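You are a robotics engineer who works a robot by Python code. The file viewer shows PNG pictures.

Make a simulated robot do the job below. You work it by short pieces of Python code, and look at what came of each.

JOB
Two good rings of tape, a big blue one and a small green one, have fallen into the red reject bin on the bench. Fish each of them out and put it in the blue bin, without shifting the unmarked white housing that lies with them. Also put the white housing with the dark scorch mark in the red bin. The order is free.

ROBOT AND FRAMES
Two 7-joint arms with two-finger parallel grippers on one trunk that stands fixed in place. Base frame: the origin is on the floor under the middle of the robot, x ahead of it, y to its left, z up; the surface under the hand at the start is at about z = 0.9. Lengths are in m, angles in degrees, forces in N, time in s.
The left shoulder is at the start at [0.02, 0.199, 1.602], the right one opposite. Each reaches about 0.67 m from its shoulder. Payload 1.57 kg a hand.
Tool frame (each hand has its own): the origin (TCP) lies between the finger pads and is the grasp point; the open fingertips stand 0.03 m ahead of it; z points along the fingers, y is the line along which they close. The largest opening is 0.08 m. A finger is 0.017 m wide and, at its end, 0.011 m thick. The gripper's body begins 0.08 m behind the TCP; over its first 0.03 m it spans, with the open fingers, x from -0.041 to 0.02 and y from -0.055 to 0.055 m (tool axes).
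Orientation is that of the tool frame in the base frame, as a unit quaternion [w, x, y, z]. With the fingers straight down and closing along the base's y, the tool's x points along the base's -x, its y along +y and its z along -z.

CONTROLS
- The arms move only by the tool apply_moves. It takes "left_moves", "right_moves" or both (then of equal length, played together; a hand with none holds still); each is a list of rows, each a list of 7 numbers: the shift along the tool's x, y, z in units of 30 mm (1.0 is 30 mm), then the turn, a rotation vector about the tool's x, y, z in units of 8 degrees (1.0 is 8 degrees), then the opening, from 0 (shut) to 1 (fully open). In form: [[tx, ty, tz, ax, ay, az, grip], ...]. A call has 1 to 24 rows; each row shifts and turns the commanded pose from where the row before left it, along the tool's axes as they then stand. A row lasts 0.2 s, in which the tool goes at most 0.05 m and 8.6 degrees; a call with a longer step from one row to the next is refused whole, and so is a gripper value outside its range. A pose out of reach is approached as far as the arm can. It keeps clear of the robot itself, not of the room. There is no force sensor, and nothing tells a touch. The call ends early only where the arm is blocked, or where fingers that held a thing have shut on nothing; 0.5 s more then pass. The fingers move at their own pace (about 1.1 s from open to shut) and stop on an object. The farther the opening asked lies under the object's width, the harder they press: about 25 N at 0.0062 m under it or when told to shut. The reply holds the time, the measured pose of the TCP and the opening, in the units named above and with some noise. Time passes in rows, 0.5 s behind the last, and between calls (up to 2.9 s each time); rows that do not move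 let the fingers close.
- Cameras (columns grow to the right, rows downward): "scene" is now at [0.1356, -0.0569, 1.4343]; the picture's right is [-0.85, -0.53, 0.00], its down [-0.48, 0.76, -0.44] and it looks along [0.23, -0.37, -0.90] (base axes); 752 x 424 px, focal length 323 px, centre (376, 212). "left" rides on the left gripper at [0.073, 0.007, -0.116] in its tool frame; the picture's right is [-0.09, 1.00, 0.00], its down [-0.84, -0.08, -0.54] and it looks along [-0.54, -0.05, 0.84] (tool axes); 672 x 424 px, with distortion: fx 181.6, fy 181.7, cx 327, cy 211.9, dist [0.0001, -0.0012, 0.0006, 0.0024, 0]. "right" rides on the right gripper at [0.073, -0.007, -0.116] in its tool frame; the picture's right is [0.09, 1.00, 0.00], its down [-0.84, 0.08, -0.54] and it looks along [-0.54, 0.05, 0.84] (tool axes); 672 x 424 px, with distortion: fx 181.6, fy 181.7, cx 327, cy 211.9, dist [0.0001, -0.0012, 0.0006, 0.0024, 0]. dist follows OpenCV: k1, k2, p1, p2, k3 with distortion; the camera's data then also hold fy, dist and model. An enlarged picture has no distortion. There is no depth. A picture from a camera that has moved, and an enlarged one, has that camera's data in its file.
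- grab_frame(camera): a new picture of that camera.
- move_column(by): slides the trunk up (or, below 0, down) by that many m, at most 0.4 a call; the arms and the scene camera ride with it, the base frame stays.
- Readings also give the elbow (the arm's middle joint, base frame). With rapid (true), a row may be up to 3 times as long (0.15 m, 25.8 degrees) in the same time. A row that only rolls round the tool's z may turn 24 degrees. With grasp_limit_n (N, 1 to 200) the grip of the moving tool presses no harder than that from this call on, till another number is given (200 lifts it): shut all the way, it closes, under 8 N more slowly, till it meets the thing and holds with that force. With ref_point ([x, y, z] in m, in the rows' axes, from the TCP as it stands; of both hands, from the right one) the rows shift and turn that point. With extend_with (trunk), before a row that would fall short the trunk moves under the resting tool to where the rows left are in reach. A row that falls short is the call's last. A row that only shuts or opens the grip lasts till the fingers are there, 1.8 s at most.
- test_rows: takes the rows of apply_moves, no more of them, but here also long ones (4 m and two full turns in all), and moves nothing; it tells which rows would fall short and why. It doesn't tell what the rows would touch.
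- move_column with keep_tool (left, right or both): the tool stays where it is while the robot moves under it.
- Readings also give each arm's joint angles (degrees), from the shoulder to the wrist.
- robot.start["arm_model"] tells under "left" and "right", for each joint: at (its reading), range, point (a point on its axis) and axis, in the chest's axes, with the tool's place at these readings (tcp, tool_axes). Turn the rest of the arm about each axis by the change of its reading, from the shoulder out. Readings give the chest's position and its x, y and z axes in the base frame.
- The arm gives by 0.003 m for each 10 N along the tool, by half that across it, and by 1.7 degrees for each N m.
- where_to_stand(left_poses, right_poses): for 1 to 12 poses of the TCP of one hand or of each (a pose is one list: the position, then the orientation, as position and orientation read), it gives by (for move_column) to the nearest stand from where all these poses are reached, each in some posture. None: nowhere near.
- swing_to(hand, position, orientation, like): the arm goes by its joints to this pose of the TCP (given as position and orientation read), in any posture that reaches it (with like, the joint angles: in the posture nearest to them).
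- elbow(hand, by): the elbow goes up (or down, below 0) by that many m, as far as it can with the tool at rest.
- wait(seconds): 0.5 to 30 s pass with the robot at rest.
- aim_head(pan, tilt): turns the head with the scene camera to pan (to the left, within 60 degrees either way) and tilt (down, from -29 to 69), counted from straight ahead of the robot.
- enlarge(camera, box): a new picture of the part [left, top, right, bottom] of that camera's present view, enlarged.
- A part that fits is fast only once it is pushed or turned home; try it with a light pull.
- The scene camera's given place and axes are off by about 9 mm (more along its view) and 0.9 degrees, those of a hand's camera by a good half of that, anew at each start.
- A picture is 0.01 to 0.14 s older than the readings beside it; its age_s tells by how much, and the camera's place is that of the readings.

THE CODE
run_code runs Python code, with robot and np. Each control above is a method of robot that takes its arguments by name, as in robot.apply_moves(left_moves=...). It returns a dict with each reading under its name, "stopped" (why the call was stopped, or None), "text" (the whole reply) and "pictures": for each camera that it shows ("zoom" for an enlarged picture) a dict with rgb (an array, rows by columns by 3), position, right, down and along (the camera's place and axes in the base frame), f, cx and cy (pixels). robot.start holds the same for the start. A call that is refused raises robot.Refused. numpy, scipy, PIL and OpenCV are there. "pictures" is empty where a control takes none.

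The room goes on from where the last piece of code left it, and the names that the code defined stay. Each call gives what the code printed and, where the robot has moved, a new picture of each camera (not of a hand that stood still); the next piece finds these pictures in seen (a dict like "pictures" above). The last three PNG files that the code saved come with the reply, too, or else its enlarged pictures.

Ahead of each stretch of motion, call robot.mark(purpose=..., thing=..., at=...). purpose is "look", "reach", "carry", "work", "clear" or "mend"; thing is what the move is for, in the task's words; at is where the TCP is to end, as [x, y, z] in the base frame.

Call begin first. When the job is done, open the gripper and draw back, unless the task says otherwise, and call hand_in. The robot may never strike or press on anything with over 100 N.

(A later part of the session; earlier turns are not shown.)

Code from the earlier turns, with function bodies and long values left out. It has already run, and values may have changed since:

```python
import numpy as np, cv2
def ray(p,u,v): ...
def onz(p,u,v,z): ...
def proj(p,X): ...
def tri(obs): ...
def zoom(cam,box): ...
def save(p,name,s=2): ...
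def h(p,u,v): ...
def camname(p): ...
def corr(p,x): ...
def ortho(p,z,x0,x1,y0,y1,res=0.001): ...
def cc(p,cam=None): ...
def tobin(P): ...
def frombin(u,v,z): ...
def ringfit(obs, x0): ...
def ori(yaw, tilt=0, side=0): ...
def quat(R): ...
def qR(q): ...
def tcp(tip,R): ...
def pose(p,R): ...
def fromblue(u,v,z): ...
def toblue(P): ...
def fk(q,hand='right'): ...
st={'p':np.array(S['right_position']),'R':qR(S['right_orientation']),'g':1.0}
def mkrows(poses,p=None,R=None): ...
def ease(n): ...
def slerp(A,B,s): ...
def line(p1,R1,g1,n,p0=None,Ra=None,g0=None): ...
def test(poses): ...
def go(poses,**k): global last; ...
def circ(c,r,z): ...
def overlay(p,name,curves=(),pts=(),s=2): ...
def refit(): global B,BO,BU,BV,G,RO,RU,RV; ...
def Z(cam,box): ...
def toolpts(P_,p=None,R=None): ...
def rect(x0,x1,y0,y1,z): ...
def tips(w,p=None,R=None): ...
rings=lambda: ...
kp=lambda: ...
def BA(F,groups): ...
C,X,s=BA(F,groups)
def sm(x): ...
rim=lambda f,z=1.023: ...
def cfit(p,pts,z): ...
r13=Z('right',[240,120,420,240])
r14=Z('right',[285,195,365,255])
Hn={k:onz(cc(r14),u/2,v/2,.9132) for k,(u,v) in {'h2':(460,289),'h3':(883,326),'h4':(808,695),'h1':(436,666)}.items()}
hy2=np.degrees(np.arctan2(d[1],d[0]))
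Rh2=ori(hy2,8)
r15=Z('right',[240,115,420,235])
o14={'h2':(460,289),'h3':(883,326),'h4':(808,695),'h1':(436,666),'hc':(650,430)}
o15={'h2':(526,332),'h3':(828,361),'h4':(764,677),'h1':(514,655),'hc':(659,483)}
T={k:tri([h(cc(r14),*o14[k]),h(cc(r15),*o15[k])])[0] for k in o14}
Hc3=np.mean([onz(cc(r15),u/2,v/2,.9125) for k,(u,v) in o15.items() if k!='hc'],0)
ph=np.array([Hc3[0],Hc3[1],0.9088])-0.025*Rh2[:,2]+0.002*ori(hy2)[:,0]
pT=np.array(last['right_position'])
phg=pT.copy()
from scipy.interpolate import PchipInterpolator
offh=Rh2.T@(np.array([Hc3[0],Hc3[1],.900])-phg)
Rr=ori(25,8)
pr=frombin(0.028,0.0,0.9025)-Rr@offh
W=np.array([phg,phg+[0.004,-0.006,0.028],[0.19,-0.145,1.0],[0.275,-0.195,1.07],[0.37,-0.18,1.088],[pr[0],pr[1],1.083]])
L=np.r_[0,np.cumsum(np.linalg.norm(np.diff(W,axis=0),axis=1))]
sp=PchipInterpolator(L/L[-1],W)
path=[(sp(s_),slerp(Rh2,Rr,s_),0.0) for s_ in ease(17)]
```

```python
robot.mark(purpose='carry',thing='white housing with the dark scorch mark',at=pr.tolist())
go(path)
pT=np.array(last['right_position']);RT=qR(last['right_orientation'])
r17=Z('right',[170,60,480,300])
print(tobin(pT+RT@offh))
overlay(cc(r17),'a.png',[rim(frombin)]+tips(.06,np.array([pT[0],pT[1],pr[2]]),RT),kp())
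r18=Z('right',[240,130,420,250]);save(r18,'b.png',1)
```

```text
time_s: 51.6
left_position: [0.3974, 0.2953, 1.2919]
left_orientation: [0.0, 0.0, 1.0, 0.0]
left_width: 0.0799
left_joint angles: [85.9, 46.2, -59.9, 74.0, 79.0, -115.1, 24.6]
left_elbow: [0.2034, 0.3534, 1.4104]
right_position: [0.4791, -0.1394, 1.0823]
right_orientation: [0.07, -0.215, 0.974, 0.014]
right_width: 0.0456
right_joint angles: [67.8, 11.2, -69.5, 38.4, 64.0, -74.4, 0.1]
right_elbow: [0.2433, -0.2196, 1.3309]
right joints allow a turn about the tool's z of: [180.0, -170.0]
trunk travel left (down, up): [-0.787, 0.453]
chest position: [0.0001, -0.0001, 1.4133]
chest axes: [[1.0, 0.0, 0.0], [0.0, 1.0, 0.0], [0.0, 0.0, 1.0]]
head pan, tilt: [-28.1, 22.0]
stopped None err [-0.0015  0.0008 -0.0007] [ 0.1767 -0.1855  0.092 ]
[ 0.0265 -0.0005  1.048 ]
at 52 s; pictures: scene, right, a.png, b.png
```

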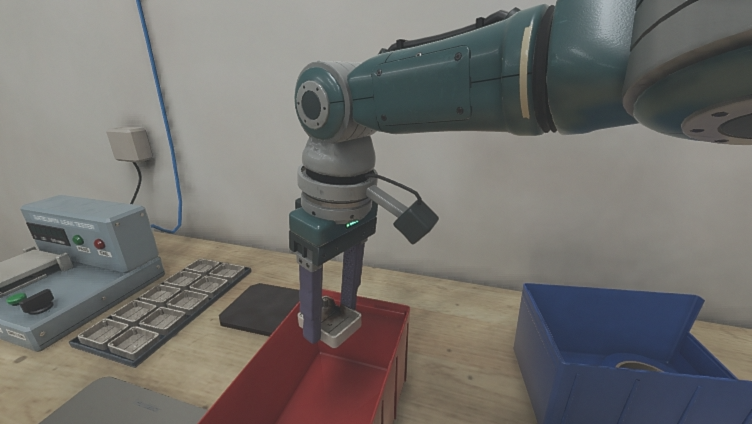

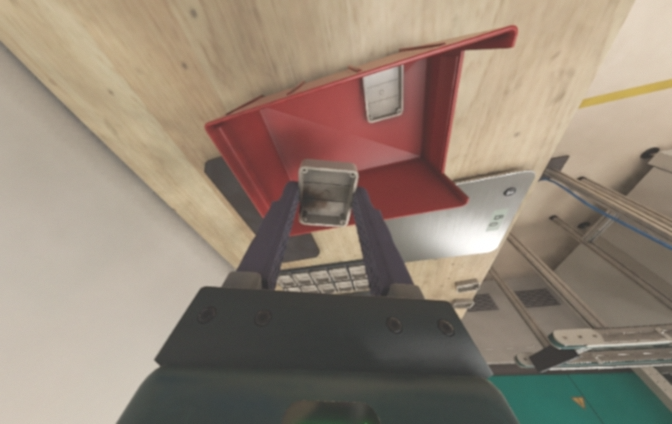

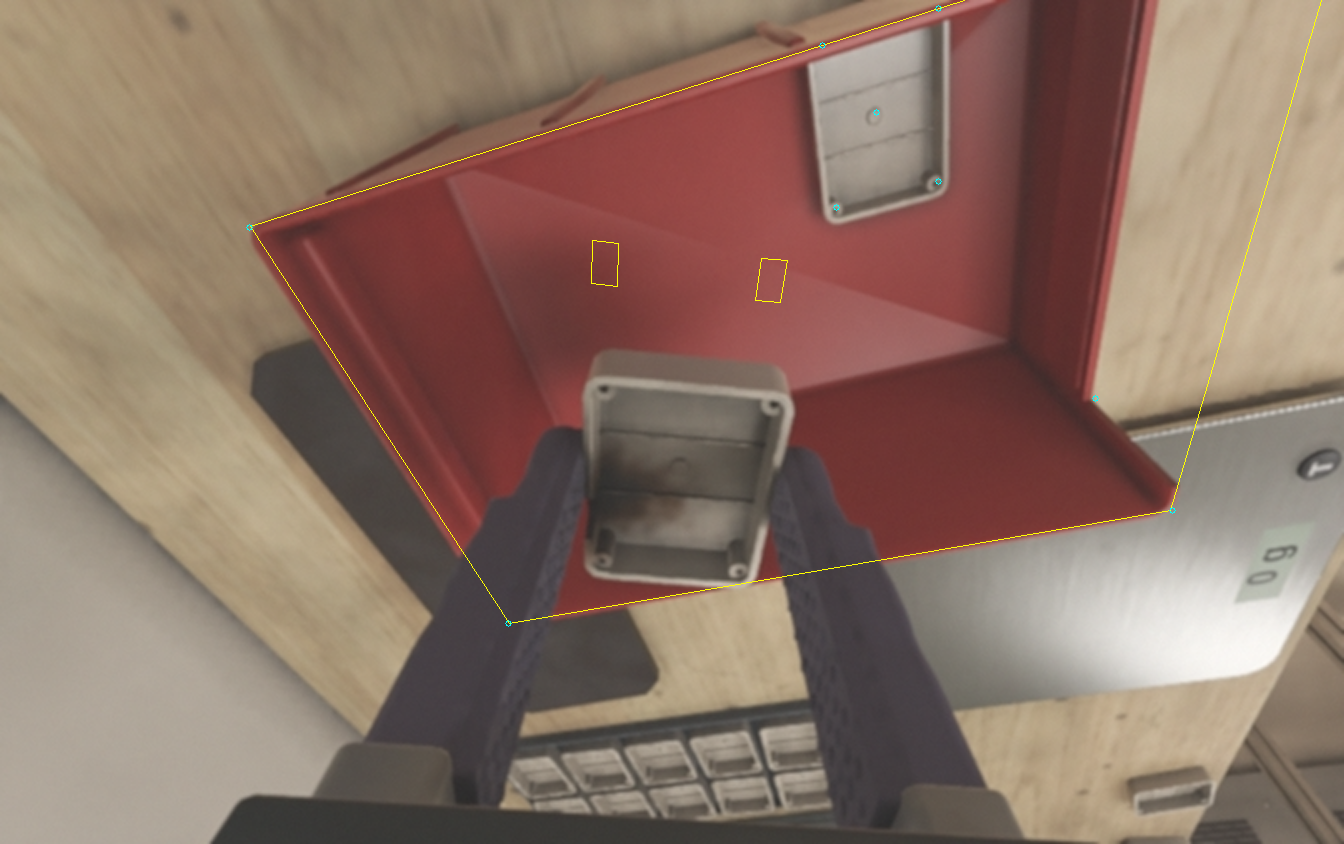

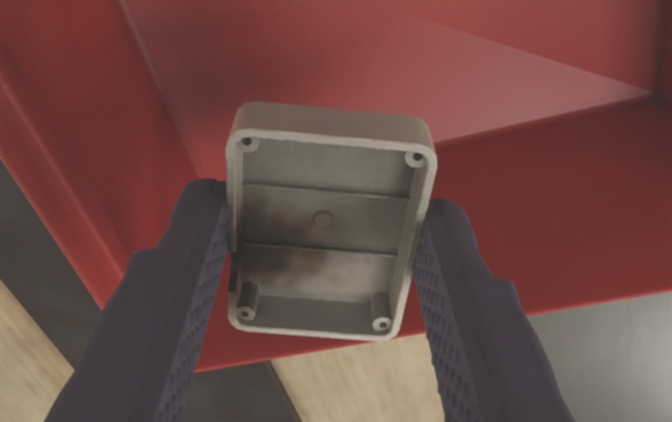

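```python
r=robot.move_column(by=-0.138);print(r['text'],r['stopped'])
pT=np.array(r['right_position']);print(tobin(pT+RT@offh))
```

```text
time_s: 54.0
left_position: [0.3973, 0.2948, 1.1545]
left_orientation: [0.0, 0.0, 1.0, 0.0]
left_width: 0.0799
left_joint angles: [86.0, 45.9, -59.6, 73.7, 78.7, -115.4, 24.5]
left_elbow: [0.2053, 0.3575, 1.2756]
right_position: [0.4795, -0.1399, 0.9455]
right_orientation: [0.07, -0.215, 0.974, 0.013]
right_width: 0.0456
right_joint angles: [68.7, 11.7, -72.0, 38.9, 66.2, -73.8, 0.7]
right_elbow: [0.245, -0.2258, 1.1961]
trunk travel left (down, up): [-0.649, 0.591]
chest position: [-0.0002, 0.0009, 1.2735]
chest axes: [[1.0, 0.0, 0.0], [0.0, 1.0, 0.0], [0.0, 0.0, 1.0]]
head pan, tilt: [-28.1, 22.0] None
[ 0.0271 -0.0006  0.9112]
at 54 s; pictures: scene, right, left
```

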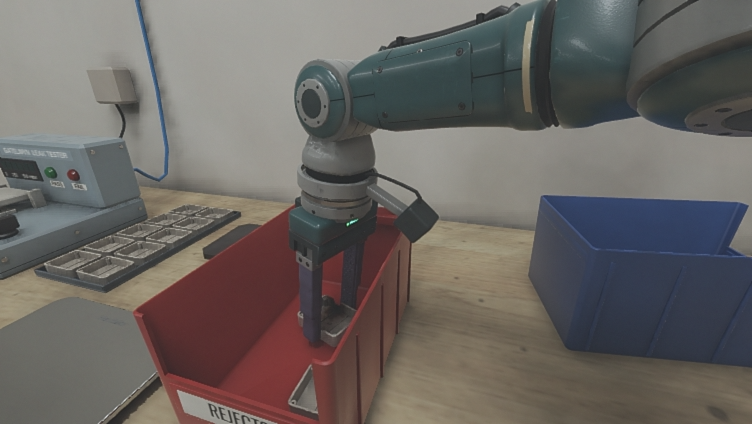

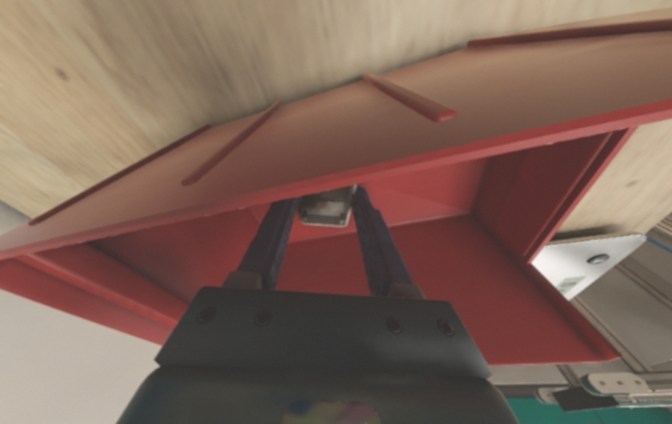

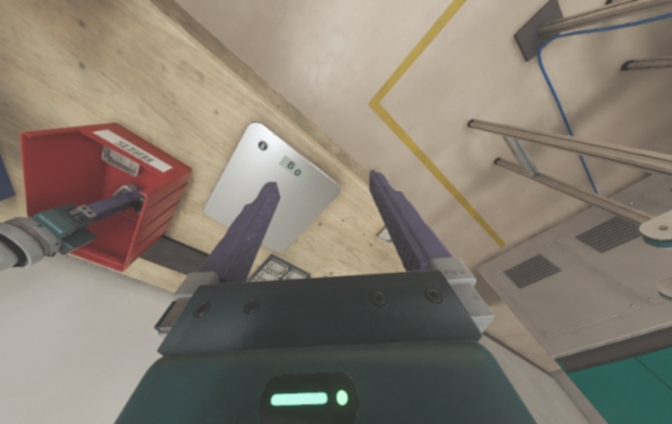

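```python
st['p']=pT.copy()
pr2=np.array([pT[0],pT[1],0.9368])
robot.mark(purpose='carry',thing='white housing with the dark scorch mark',at=pr2.tolist())
go(line(pr2,Rr,0.0,2))
if last['stopped'] is None and last['right_position'][2]<0.940:
    end=pr2+[-0.025,-0.012,0.185]
    path=[(pr2,Rr,0.76)]+[(pr2+(end-pr2)*np.array([s_**2,s_**2,s_]),Rr,0.76+0.24*sm((s_-0.25)/0.6)) for s_ in ease(8)]
    test(path)
    robot.mark(purpose='clear',thing='white housing with the dark scorch mark',at=end.tolist())
    go(path)
    r19=Z('right',[200,50,480,260]);overlay(cc(r19),'a.png',[rim(frombin)],kp())
    s19=dict(robot.grab_frame(camera='scene')['pictures']['scene'],cam='scene');overlay(cc(s19),'b.png',[rim(frombin),rim(fromblue)],[X['hous2']])
    save(Z('left',[10,110,200,280]),'c.png',1)
```

```text
time_s: 54.6
left_position: [0.3974, 0.2947, 1.1541]
left_orientation: [0.0, 0.0, 1.0, 0.0]
left_width: 0.0799
left_joint angles: [85.9, 45.9, -59.6, 73.8, 78.7, -115.4, 24.5]
left_elbow: [0.2029, 0.3553, 1.2742]
right_position: [0.4789, -0.1385, 0.938]
right_orientation: [0.069, -0.215, 0.974, 0.014]
right_width: 0.0456
right_joint angles: [67.9, 10.8, -71.9, 36.9, 66.1, -72.6, -0.3]
right_elbow: [0.2455, -0.221, 1.1918]
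right joints allow a turn about the tool's z of: [180.0, -170.0]
trunk travel left (down, up): [-0.649, 0.591]
chest position: [-0.0001, 0.0008, 1.2737]
chest axes: [[1.0, 0.0, 0.0002], [0.0, 1.0, -0.0002], [-0.0002, 0.0002, 1.0]]
head pan, tilt: [-28.1, 22.0]
stopped None err [-0.0006  0.0014  0.0012] [ 0.152  -0.0739  0.0937]
max step 0.030625992956009446 1.80332431762119e-15 9
every row is in reach
time_s: 57.5
left_position: [0.3987, 0.2941, 1.1542]
left_orientation: [0.0, 0.0, 1.0, 0.0]
left_width: 0.0799
left_joint angles: [85.8, 46.0, -59.6, 73.8, 78.7, -115.3, 24.6]
left_elbow: [0.2047, 0.3557, 1.2757]
right_position: [0.4546, -0.1531, 1.1192]
right_orientation: [0.071, -0.215, 0.974, 0.015]
right_width: 0.0796
right_joint angles: [84.4, 25.6, -65.5, 68.4, 74.4, -100.3, 14.1]
right_elbow: [0.245, -0.2789, 1.262]
right joints allow a turn about the tool's z of: [160.0, -180.0]
trunk travel left (down, up): [-0.649, 0.591]
chest position: [0.0016, 0.0005, 1.2755]
chest axes: [[1.0, 0.0, 0.0], [0.0, 1.0, 0.0], [0.0, 0.0, 1.0]]
head pan, tilt: [-28.1, 22.0]
stopped None err [ 0.0001 -0.0012 -0.0026] [ 0.0899 -0.3218  0.0981]
at 58 s; pictures: scene, right, a.png, b.png, c.png
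```

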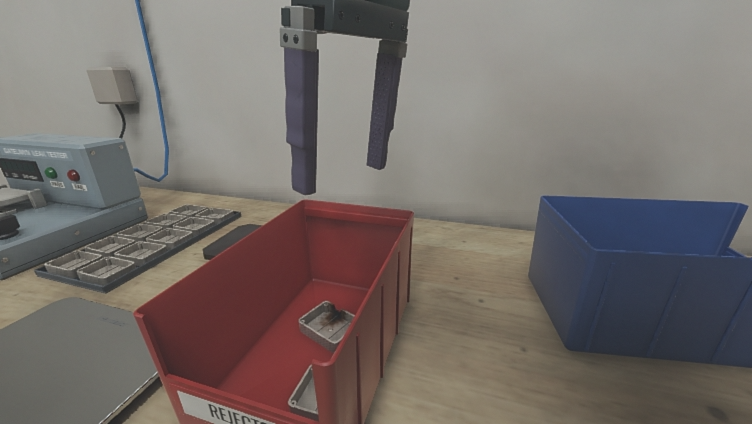

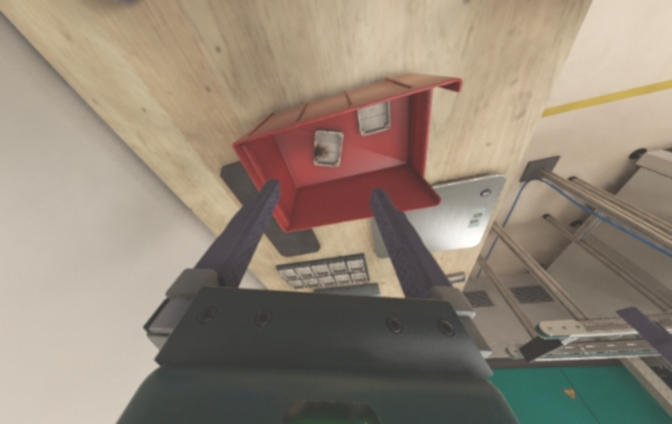

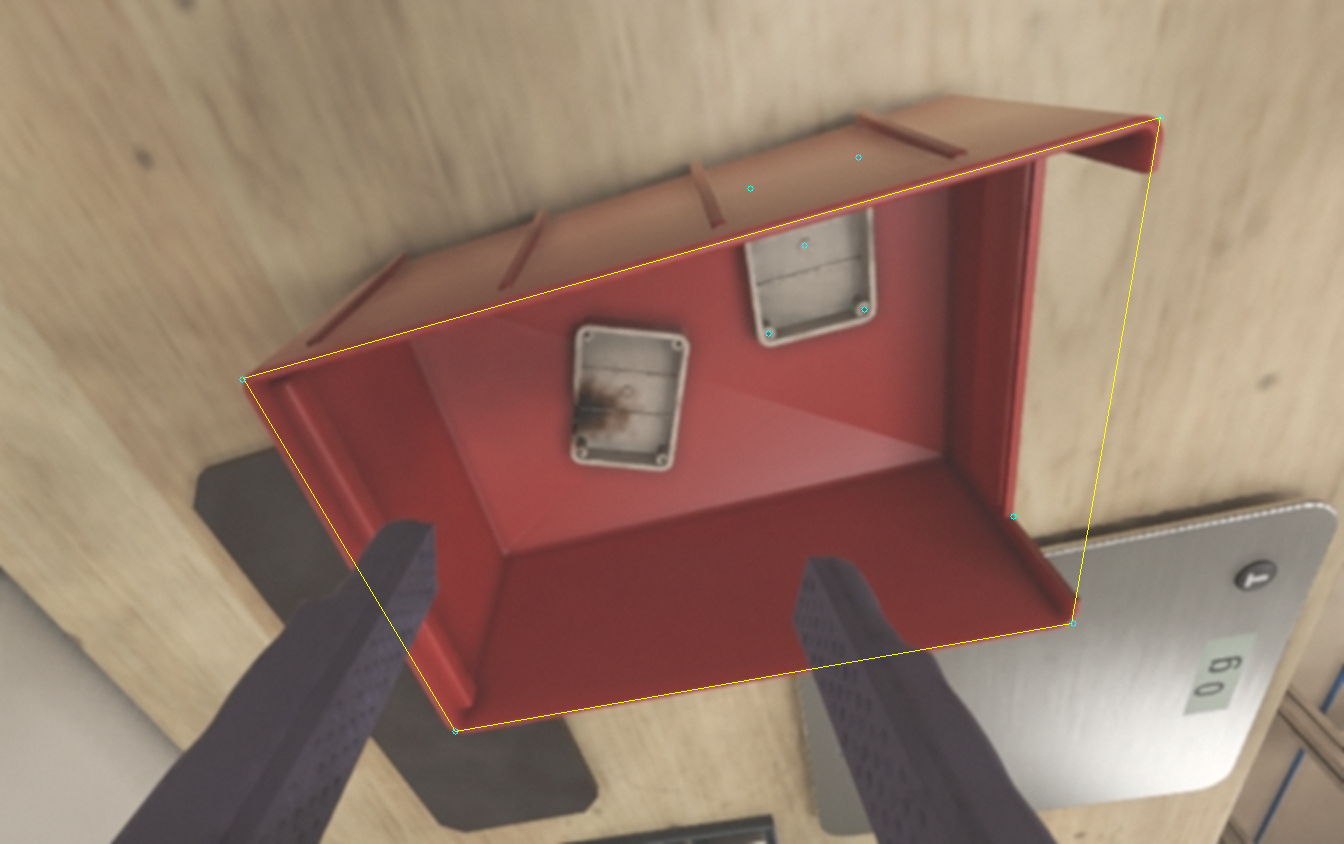

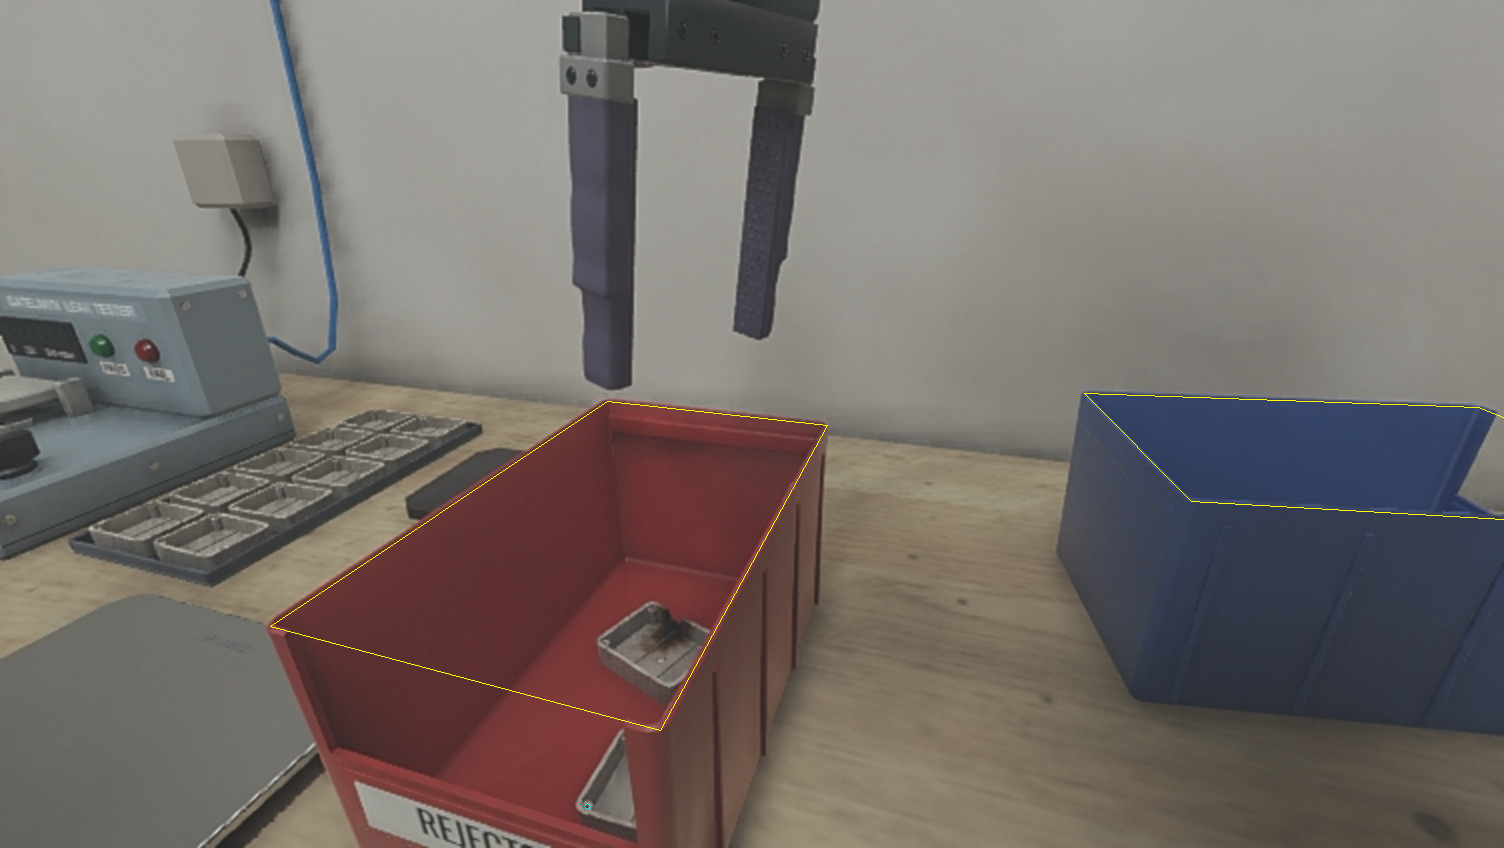

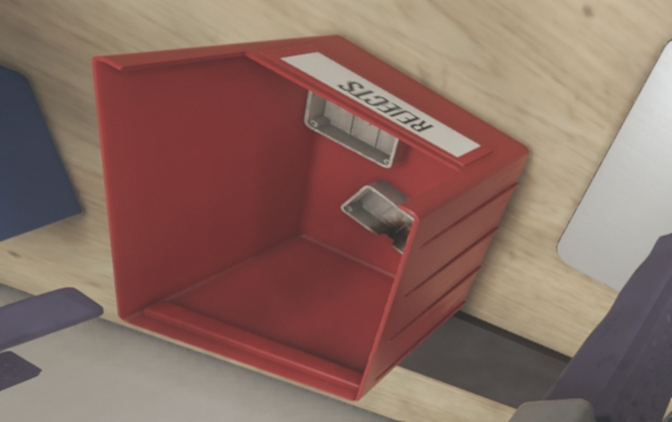

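Request:
hand_in()

```text
Handed in.
```

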